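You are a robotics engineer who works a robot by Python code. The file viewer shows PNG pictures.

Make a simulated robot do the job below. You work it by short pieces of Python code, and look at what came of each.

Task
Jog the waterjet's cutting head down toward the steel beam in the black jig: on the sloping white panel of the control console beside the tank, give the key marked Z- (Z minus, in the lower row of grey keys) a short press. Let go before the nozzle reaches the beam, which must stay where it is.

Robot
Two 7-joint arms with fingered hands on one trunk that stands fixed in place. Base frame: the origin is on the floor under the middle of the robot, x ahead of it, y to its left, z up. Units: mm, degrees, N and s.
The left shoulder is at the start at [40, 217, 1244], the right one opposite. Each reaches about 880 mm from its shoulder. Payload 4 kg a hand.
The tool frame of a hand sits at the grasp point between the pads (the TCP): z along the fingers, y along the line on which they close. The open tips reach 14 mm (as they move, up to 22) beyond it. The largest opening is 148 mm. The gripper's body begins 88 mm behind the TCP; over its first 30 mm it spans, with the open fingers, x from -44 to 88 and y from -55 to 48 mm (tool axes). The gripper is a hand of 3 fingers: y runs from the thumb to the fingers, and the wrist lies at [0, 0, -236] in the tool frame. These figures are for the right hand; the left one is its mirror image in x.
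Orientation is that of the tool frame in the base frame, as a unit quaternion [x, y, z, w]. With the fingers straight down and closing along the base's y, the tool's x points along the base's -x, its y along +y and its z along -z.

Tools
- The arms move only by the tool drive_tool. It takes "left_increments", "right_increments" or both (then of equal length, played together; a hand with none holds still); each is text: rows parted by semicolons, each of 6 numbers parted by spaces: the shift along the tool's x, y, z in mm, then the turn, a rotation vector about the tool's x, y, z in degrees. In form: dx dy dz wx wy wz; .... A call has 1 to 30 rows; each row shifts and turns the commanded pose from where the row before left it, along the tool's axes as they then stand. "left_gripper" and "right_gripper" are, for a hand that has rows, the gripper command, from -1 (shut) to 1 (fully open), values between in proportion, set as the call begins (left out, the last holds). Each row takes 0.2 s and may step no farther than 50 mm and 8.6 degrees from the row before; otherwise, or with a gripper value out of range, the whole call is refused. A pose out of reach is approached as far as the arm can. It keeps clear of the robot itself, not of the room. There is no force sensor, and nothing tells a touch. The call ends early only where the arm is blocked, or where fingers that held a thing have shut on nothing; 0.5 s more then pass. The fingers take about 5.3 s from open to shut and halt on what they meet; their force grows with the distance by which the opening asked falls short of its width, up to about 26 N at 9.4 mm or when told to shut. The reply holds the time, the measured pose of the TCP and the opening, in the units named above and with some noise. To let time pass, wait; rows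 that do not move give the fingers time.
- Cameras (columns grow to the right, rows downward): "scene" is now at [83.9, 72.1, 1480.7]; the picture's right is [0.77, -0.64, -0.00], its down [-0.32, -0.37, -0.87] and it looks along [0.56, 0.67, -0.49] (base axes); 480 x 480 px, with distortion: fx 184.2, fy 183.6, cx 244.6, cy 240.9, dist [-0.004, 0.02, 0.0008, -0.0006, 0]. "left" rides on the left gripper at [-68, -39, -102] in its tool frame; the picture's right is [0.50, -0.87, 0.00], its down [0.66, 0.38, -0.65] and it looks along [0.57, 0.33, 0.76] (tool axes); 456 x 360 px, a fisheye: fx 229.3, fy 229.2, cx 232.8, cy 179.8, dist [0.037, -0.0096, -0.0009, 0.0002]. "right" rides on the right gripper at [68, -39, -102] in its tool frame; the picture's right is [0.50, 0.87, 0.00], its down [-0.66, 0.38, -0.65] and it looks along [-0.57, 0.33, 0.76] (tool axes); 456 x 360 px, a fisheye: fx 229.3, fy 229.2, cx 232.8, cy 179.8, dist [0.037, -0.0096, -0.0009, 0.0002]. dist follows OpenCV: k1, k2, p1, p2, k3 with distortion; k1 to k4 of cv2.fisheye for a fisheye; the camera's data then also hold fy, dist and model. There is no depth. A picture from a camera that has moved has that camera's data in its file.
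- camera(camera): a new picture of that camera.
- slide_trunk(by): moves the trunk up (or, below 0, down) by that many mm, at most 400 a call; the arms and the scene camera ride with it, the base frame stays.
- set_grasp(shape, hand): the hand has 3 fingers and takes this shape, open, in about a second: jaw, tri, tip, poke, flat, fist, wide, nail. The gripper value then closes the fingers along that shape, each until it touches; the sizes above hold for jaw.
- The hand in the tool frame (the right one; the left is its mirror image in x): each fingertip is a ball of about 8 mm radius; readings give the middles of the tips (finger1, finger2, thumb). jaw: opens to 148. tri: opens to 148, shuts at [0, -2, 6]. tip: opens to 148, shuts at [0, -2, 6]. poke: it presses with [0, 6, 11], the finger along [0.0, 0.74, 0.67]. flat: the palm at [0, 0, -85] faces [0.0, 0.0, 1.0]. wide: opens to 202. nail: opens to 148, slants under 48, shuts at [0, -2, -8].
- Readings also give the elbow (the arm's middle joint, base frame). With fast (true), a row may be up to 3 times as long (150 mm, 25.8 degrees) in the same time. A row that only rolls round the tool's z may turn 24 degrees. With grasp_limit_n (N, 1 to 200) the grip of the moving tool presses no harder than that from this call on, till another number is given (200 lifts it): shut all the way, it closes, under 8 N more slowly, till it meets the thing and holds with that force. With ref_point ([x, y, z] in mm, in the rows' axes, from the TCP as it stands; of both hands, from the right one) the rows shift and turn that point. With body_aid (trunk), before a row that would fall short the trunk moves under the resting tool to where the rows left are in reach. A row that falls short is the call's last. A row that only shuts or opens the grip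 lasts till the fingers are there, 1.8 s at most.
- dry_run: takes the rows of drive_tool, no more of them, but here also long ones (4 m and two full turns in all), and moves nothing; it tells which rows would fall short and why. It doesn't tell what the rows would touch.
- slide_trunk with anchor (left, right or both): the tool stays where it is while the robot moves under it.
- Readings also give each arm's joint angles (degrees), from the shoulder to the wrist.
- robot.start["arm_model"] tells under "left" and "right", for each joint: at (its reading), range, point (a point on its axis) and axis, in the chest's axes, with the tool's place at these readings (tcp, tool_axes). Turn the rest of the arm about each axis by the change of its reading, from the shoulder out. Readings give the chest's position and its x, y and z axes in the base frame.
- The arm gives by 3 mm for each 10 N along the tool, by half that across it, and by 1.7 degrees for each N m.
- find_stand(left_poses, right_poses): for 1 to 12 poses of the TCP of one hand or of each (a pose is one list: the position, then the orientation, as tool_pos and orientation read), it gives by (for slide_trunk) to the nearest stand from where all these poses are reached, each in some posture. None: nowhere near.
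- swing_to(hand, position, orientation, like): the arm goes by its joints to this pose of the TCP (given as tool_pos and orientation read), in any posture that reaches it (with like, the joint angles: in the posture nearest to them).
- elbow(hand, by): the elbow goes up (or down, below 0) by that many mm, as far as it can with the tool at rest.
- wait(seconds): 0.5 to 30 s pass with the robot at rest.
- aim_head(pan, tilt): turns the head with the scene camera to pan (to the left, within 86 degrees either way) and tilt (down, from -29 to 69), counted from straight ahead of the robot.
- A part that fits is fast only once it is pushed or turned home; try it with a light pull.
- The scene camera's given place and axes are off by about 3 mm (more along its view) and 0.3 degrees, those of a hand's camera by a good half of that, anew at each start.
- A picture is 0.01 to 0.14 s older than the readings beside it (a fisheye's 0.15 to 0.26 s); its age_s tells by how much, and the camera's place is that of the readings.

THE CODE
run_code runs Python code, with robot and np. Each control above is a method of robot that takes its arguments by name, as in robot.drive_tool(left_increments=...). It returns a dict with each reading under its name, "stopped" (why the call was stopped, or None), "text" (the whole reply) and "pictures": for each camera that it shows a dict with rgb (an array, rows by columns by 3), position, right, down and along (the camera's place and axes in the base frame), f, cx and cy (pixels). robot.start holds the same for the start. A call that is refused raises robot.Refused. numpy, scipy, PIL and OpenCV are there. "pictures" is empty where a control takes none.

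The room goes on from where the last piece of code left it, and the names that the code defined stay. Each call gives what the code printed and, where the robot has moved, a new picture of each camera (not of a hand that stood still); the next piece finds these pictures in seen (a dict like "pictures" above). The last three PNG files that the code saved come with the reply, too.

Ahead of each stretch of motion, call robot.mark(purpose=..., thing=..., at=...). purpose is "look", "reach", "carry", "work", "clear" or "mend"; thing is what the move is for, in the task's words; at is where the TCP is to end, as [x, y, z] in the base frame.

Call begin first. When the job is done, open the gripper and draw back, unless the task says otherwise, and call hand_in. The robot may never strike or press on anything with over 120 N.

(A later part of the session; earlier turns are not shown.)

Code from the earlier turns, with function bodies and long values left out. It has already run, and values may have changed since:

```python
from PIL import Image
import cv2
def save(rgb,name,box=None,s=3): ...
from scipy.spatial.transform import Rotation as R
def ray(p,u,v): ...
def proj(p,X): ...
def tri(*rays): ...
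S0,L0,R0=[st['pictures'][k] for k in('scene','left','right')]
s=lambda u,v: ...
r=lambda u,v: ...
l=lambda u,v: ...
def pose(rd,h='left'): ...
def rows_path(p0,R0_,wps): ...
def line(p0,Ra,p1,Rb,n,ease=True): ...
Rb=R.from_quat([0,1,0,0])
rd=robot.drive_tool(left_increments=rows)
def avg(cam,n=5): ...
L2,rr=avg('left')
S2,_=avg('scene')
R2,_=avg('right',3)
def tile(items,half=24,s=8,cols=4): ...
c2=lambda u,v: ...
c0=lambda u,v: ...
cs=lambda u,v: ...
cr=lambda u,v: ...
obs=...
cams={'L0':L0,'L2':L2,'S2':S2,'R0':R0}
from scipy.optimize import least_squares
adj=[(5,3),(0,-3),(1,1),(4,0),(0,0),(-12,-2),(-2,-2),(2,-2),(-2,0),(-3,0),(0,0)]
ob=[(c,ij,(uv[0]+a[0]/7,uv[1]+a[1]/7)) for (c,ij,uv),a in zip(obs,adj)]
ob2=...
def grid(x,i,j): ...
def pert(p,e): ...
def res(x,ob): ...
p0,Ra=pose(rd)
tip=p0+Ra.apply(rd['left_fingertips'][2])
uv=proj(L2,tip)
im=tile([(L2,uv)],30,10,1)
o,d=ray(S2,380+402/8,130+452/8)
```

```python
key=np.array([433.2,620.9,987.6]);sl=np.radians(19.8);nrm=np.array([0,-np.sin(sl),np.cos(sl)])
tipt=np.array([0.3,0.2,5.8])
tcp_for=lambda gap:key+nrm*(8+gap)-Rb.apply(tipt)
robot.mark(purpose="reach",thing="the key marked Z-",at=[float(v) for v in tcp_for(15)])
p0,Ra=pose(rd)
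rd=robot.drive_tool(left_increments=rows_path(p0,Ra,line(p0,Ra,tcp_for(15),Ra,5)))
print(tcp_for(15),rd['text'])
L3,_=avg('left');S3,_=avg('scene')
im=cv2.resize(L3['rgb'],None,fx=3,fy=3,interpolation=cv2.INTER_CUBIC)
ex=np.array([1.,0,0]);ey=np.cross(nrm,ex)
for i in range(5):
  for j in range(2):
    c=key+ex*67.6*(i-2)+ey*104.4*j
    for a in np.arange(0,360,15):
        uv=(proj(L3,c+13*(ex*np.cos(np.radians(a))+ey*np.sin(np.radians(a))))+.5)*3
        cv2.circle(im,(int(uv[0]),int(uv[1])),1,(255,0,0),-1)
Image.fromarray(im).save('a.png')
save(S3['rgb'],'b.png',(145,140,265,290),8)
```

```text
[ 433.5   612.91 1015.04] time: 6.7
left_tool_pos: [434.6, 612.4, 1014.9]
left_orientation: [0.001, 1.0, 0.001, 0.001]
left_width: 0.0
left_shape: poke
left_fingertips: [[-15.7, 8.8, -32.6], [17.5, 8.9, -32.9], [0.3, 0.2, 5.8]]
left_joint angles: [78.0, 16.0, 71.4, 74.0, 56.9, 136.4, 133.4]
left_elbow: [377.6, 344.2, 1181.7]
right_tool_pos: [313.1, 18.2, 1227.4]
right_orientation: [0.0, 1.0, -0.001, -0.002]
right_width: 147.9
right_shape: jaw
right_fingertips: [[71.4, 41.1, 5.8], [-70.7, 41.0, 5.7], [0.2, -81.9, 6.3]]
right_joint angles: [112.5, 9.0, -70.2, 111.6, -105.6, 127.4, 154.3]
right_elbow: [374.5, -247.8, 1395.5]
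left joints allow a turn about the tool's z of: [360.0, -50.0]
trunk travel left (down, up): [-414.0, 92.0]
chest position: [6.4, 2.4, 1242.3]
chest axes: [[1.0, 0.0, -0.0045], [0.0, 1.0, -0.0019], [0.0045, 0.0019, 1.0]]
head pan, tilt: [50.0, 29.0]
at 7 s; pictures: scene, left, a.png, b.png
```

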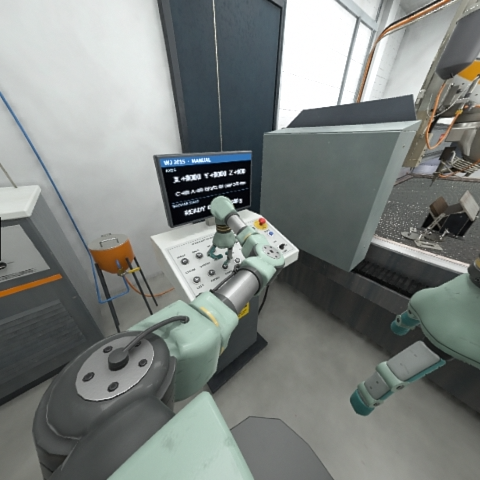

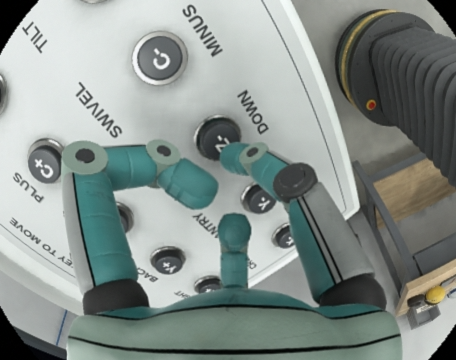

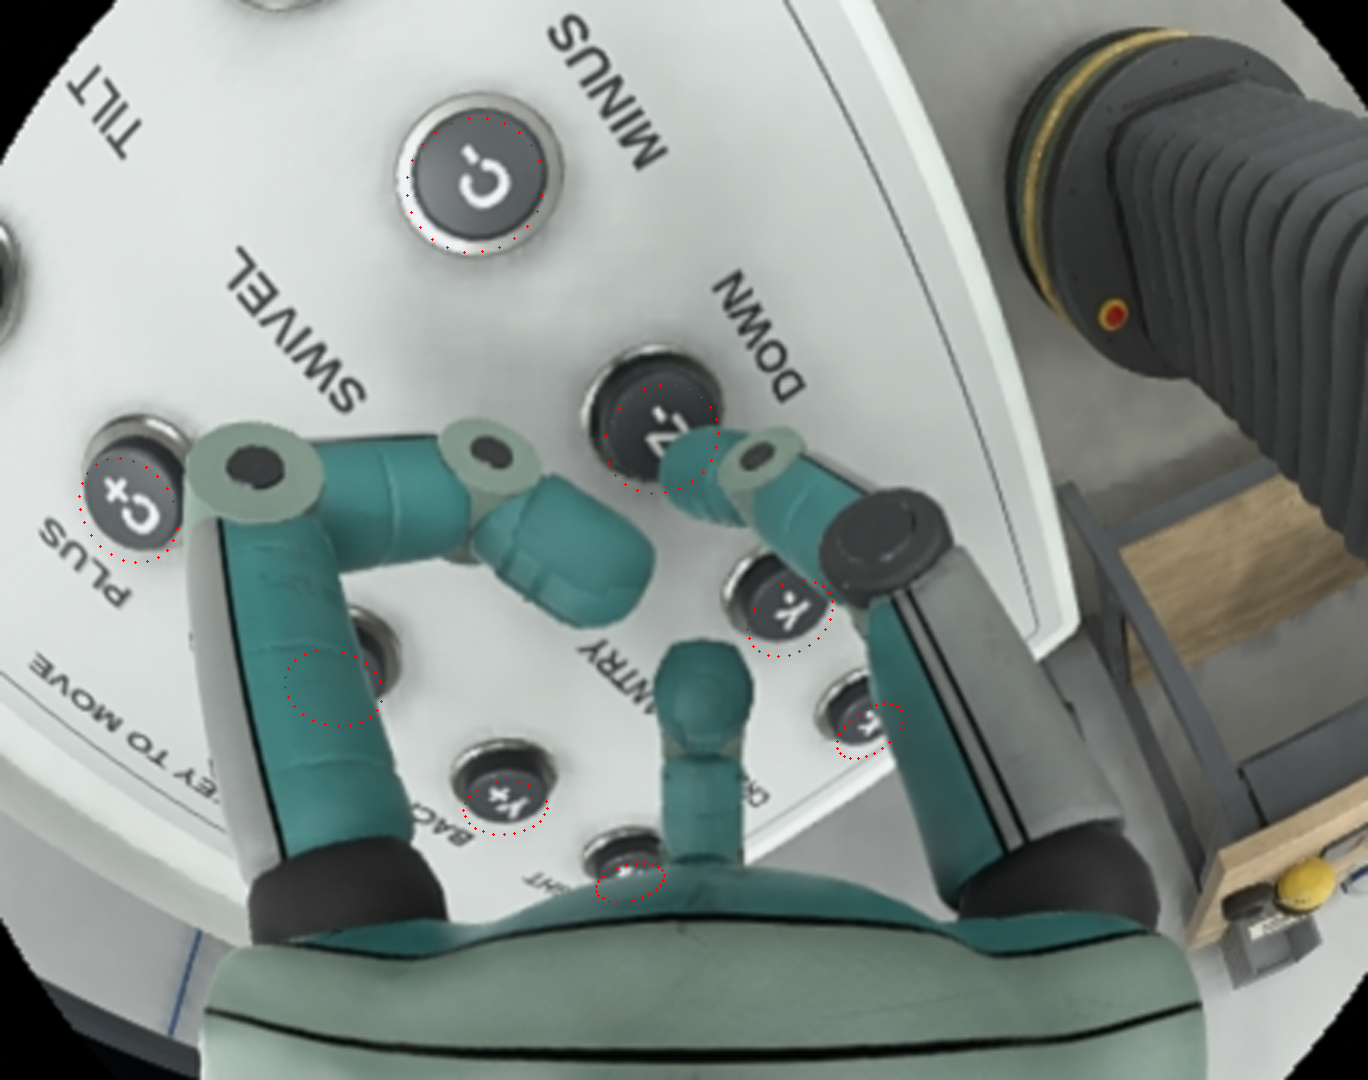

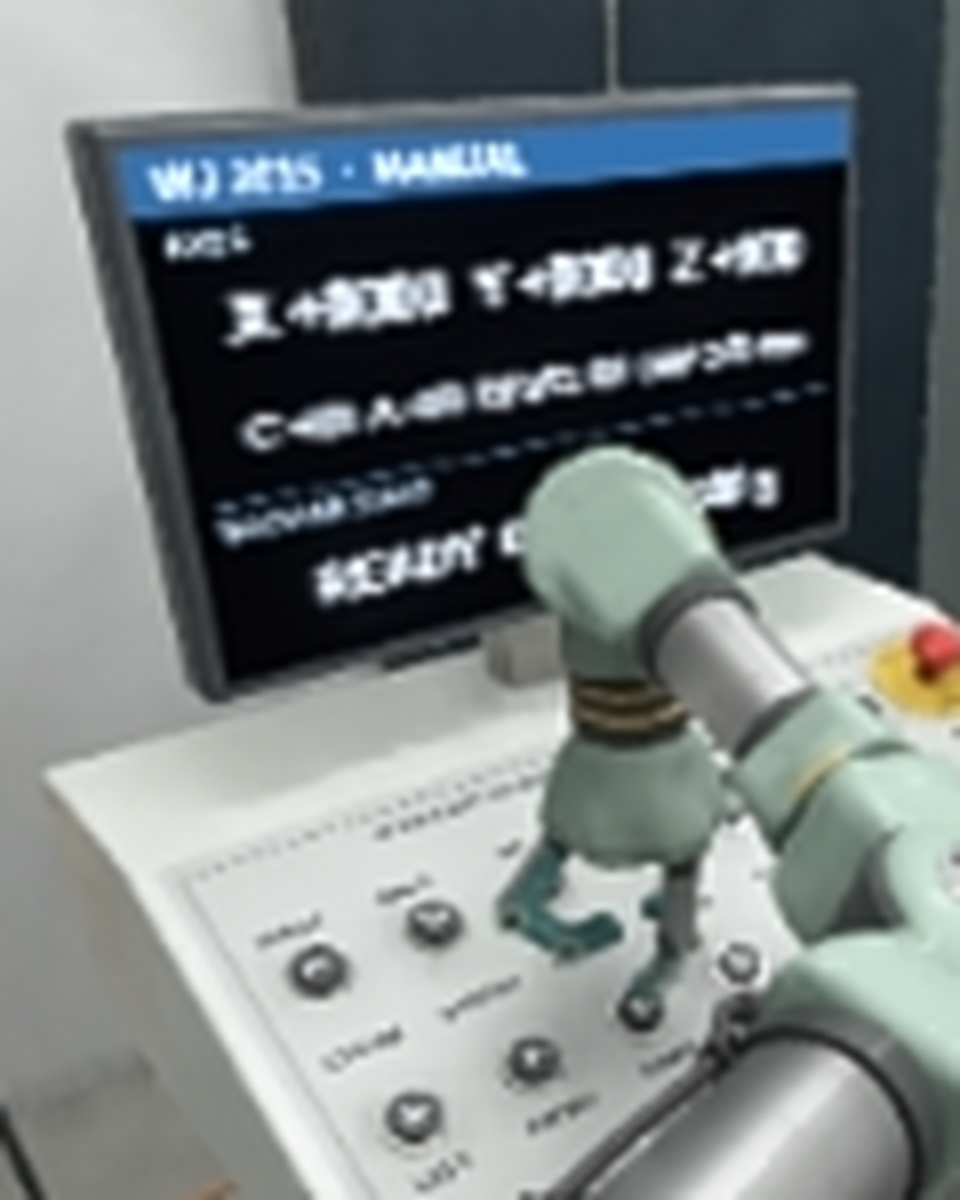

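```python
import time
time.sleep(0.6)
L3b,_=avg('left',3)
print(L3['position'],L3b['position'],L3['along'].round(4).tolist(),L3b['along'].round(4).tolist(),L2['along'].round(4).tolist(),L3b['age_s'])
g=lambda p:cv2.cvtColor(p['rgb'],cv2.COLOR_RGB2GRAY).astype(np.float32)
print(cv2.phaseCorrelate(g(L3)[0:130,60:280],g(L3b)[0:130,60:280]))
c3=lambda u,v:((u+.5)/3-.5,(v+.5)/3-.5)
o3=[((3,0),c3(481,174)),((2,0),c3(664,430)),((3,1),c3(133,499)),((1,0),c3(788,605)),((1,1),c3(507,797))]
Image.fromarray(tile([(L3b,uv) for _,uv in o3],28,6,3)).save('a.png')
x0=np.r_[key,19.8,-0.1,67.6,104.4]
def r3(e): return np.r_[np.concatenate([(proj(pert(L3b,e),grid(x0,*ij))-uv)/.5 for ij,uv in o3]),e/[5,5,5,.4,.4,.4]]
f3=least_squares(r3,np.zeros(6));print(f3.x,f3.fun)
q=pert(L3b,f3.x);A=np.array([q['right'],q['down'],q['along']]);B=np.array([L3b['right'],L3b['down'],L3b['along']])
k3=L3b['position']+B.T@(A@(key-q['position']));print(k3)
p0,Ra=pose(rd);tip=p0+Ra.apply(tipt);print([(tip-k3)@v for v in(ex,ey,nrm)])
```

```text
[ 500.7  572.3 1117.5] [ 500.7  572.3 1117.5] [-0.5657, 0.3272, -0.7569] [-0.5657, 0.3272, -0.7569] [-0.5672, 0.3253, -0.7566] 0.19
((0.5014557569662372, 0.49770882351180035), 1.0014403600182553)
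[-0.97  2.72 -2.24 -0.19  0.28  0.11] [-0.09  1.05 -0.17 -1.33 -0.25 -0.2   1.1   0.92 -0.45 -0.34 -0.19  0.54
 -0.45 -0.48  0.7   0.28]
[434.03 620.22 983.89]
[np.float64(0.2829518199608856), np.float64(1.3819851762256905), np.float64(26.296619422754397)]
at 7 s; pictures: a.png
```

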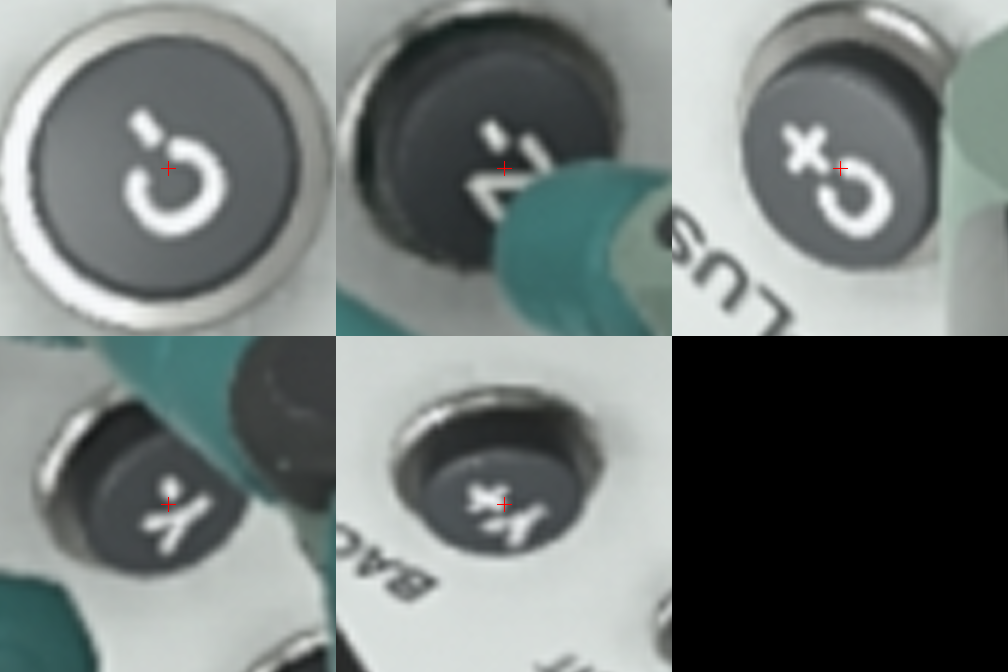

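```python
p0,Ra=pose(rd)
lat=-ey*1.0
depths=[8,17,23,25,25,25,24.5,14,4,0]
w=[(p0+lat-nrm*d,Ra) for d in depths]
robot.mark(purpose="work",thing="the key marked Z-",at=[float(v) for v in p0+lat-nrm*25])
rd=robot.drive_tool(left_increments=rows_path(p0,Ra,w))
if rd['stopped']:
    p1,R1=pose(rd)
    if (p0-p1)@nrm>10:
        print('stopped:',rd['text'])
        rd=robot.drive_tool(left_increments=rows_path(p1,R1,[(p1+nrm*25,R1)]))
print(rd['text'])
S4,_=avg('scene')
def pair(a,b,box,s,name):
    x0,y0,x1,y1=box
    save(np.hstack([a['rgb'][y0:y1,x0:x1],b['rgb'][y0:y1,x0:x1]]),name,None,s)
pair(S3,S4,(390,100,480,260),7,'a.png')
pair(S3,S4,(150,145,255,235),7,'b.png')
```

```text
time: 9.3
left_tool_pos: [434.3, 610.2, 1015.1]
left_orientation: [0.002, 1.0, 0.002, 0.001]
left_width: 0.0
left_shape: poke
left_fingertips: [[-15.7, 8.8, -32.6], [17.5, 8.9, -32.9], [0.3, 0.2, 5.8]]
left_joint angles: [77.7, 15.9, 71.2, 74.2, 57.0, 136.7, 133.2]
left_elbow: [376.0, 344.1, 1180.7]
right_tool_pos: [312.7, 17.7, 1226.7]
right_orientation: [0.0, 1.0, -0.001, -0.002]
right_width: 147.9
right_shape: jaw
right_fingertips: [[71.4, 41.1, 5.8], [-70.7, 41.0, 5.7], [0.2, -81.9, 6.3]]
right_joint angles: [112.5, 9.0, -70.2, 111.6, -105.5, 127.4, 154.3]
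right_elbow: [374.5, -247.8, 1395.5]
left joints allow a turn about the tool's z of: [360.0, -50.0]
trunk travel left (down, up): [-414.0, 92.0]
chest position: [6.4, 1.8, 1242.3]
chest axes: [[1.0, -0.0001, -0.0045], [0.0001, 1.0, -0.0014], [0.0045, 0.0014, 1.0]]
head pan, tilt: [50.0, 29.0]
at 9 s; pictures: scene, a.png, b.png
```

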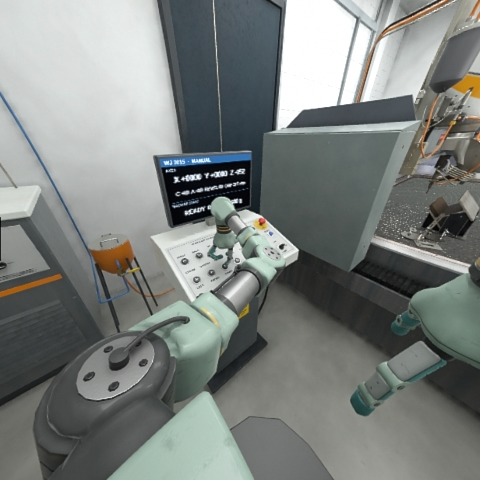

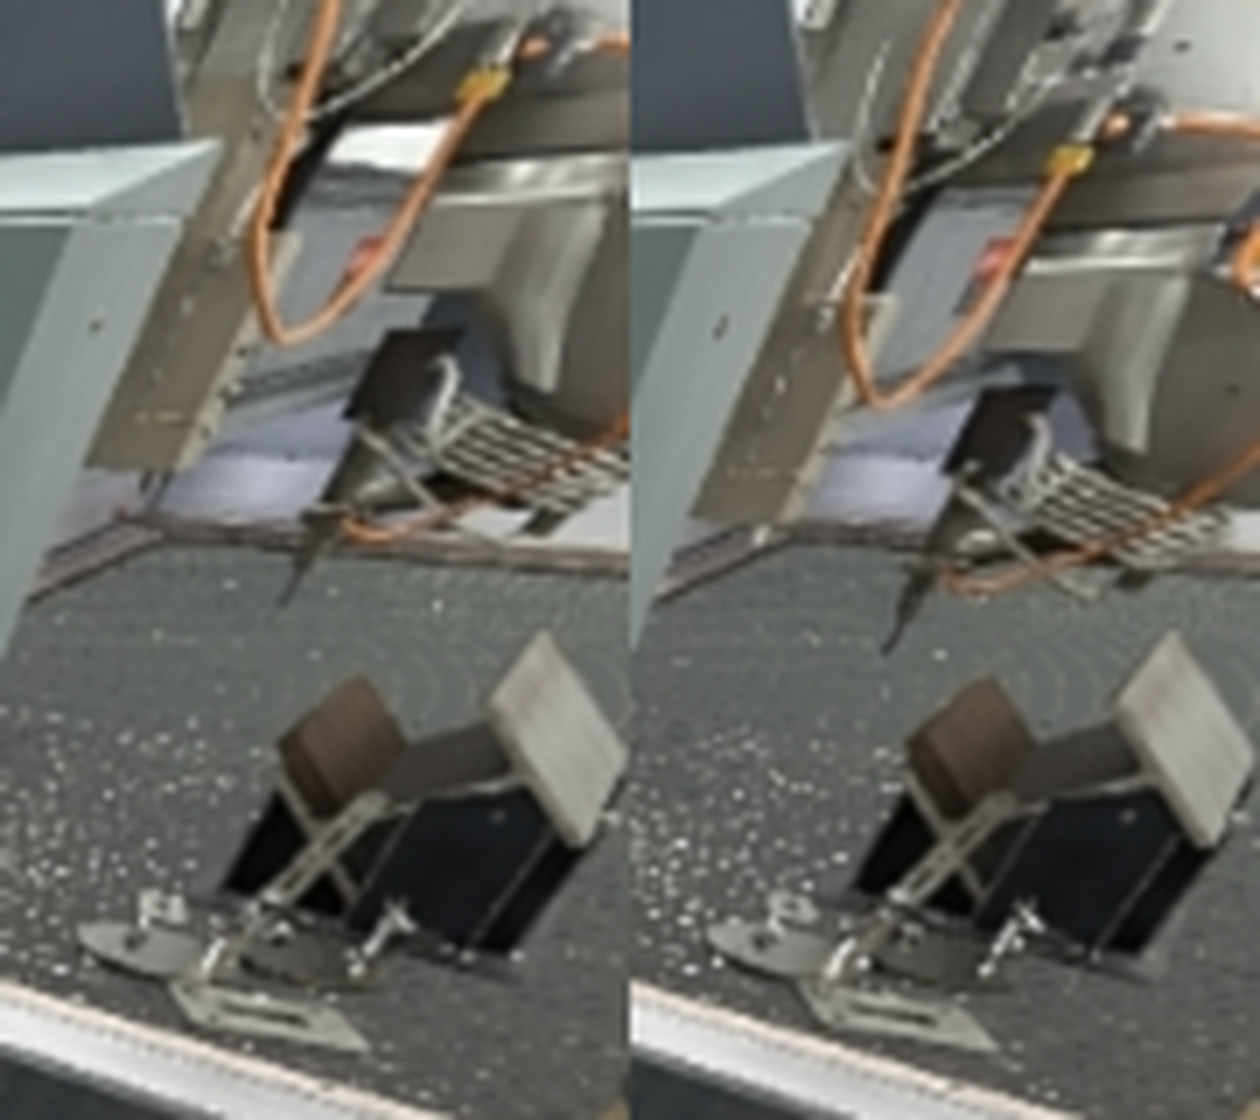

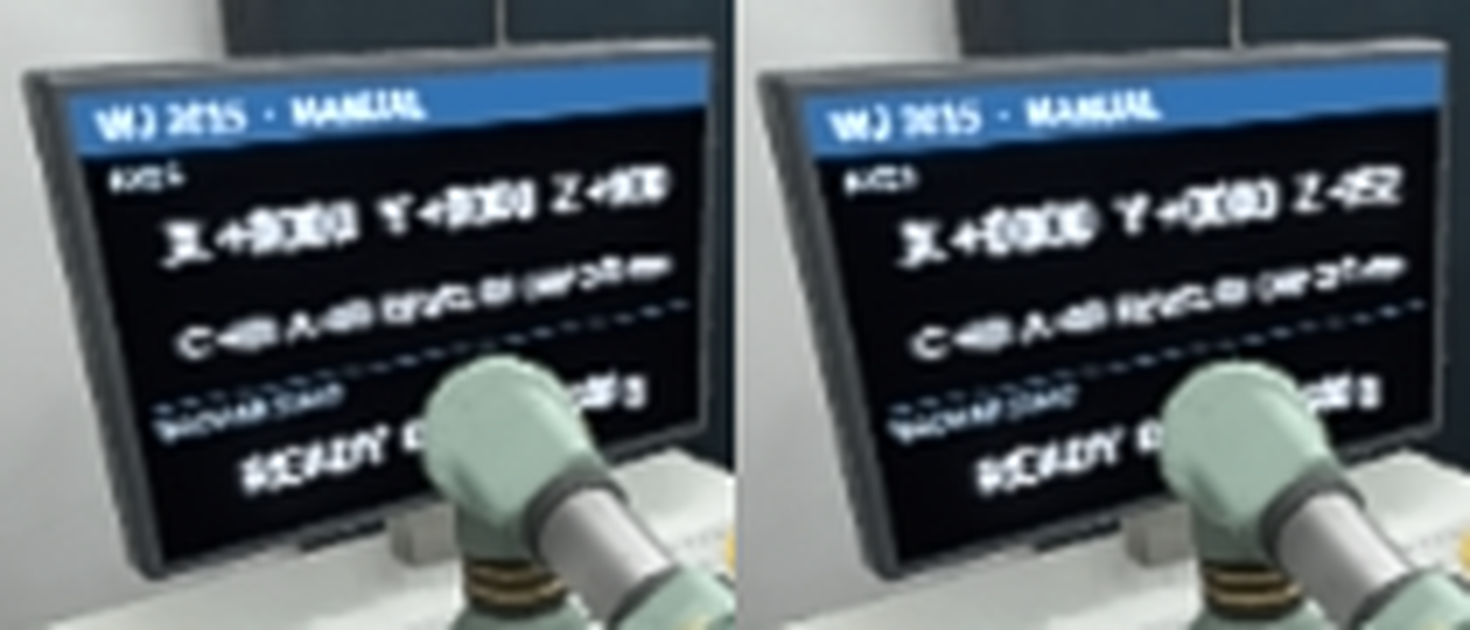

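```python
p0,Ra=pose(rd)
end=p0+nrm*160
robot.mark(purpose="clear",thing="the key marked Z-",at=[float(v) for v in end])
rows=rows_path(p0,Ra,line(p0,Ra,end,Ra,7))
print(robot.dry_run(left_increments=rows)['text'])
rd=robot.drive_tool(left_increments=rows)
print(rd['stopped'],rd['left_tool_pos'])
if not rd['stopped']:
    rd=robot.set_grasp(shape='jaw',hand='left')
print(rd['text'])
S5,_=avg('scene')
pair(S4,S5,(390,100,480,260),7,'a.png')
pair(S4,S5,(150,145,305,300),5,'b.png')
```

```text
every row is in reach
left fingertips at the last pose, as now bent (base frame): [[450.0, 566.0, 1197.0], [417.0, 566.0, 1198.0], [434.0, 557.0, 1159.0]]
None [434.5, 558.4, 1164.5]
time: 12.1
left_tool_pos: [434.6, 558.1, 1164.8]
left_orientation: [0.001, 1.0, 0.001, 0.001]
left_width: 143.1
left_shape: jaw
left_fingertips: [[-68.2, 39.6, 6.7], [66.4, 38.9, 6.6], [1.2, -81.1, 7.3]]
left_joint angles: [99.5, 7.7, 71.3, 78.6, 30.8, 139.2, 127.9]
left_elbow: [392.0, 290.9, 1309.8]
right_tool_pos: [313.5, 19.1, 1226.1]
right_orientation: [0.0, 1.0, -0.001, -0.002]
right_width: 147.9
right_shape: jaw
right_fingertips: [[71.4, 41.1, 5.8], [-70.7, 41.0, 5.7], [0.2, -81.9, 6.3]]
right_joint angles: [112.5, 8.9, -70.2, 111.5, -105.6, 127.4, 154.4]
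right_elbow: [373.2, -244.8, 1393.8]
trunk travel left (down, up): [-414.0, 92.0]
chest position: [6.5, 1.8, 1242.3]
chest axes: [[1.0, 0.0, -0.0046], [0.0, 1.0, -0.0015], [0.0046, 0.0015, 1.0]]
head pan, tilt: [50.0, 29.0]
at 12 s; pictures: scene, left, a.png, b.png
```

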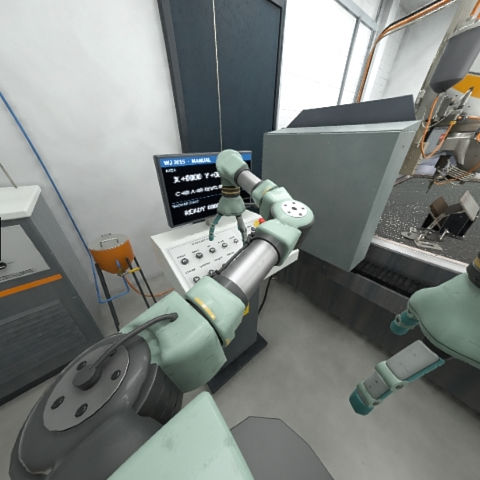

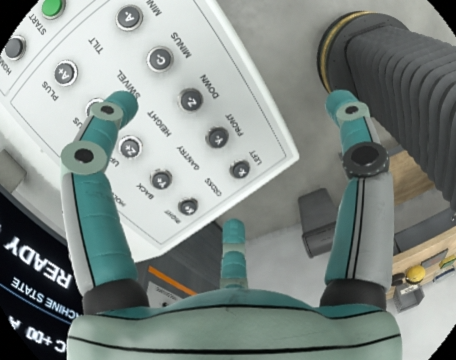

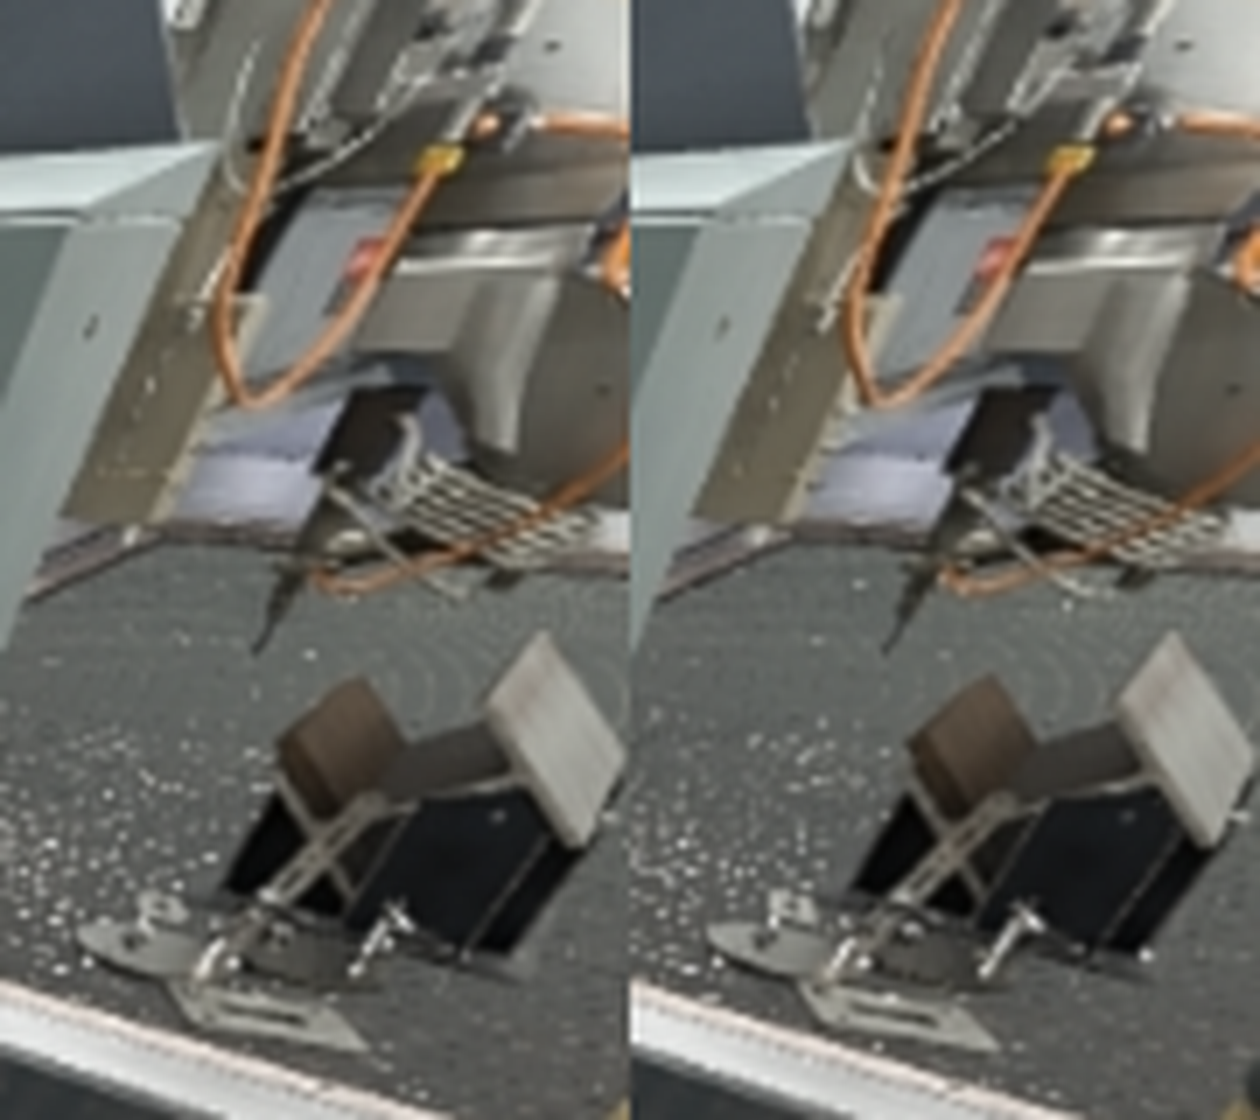

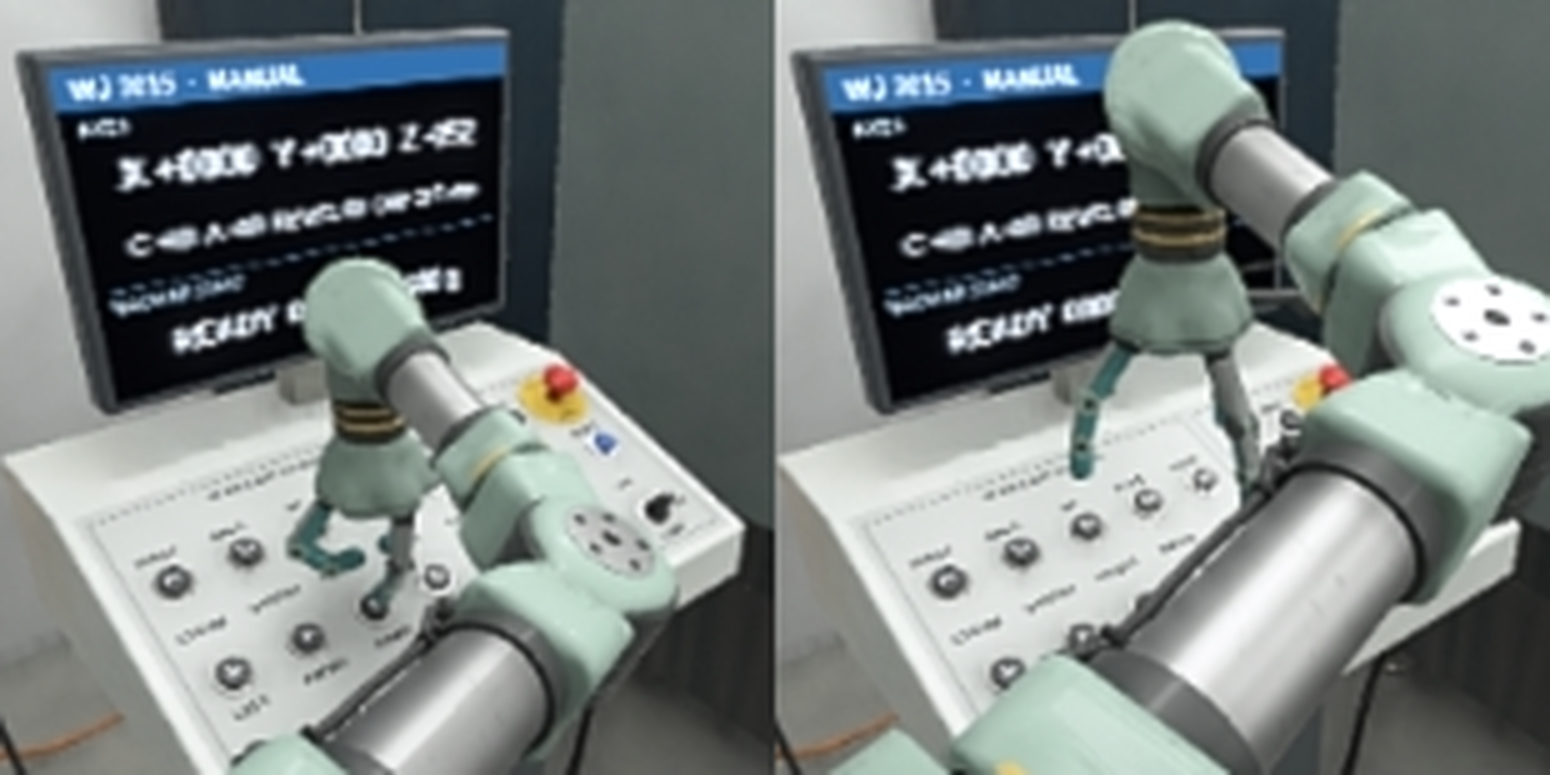

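Request:
hand_in()

```text
Handed in.
```

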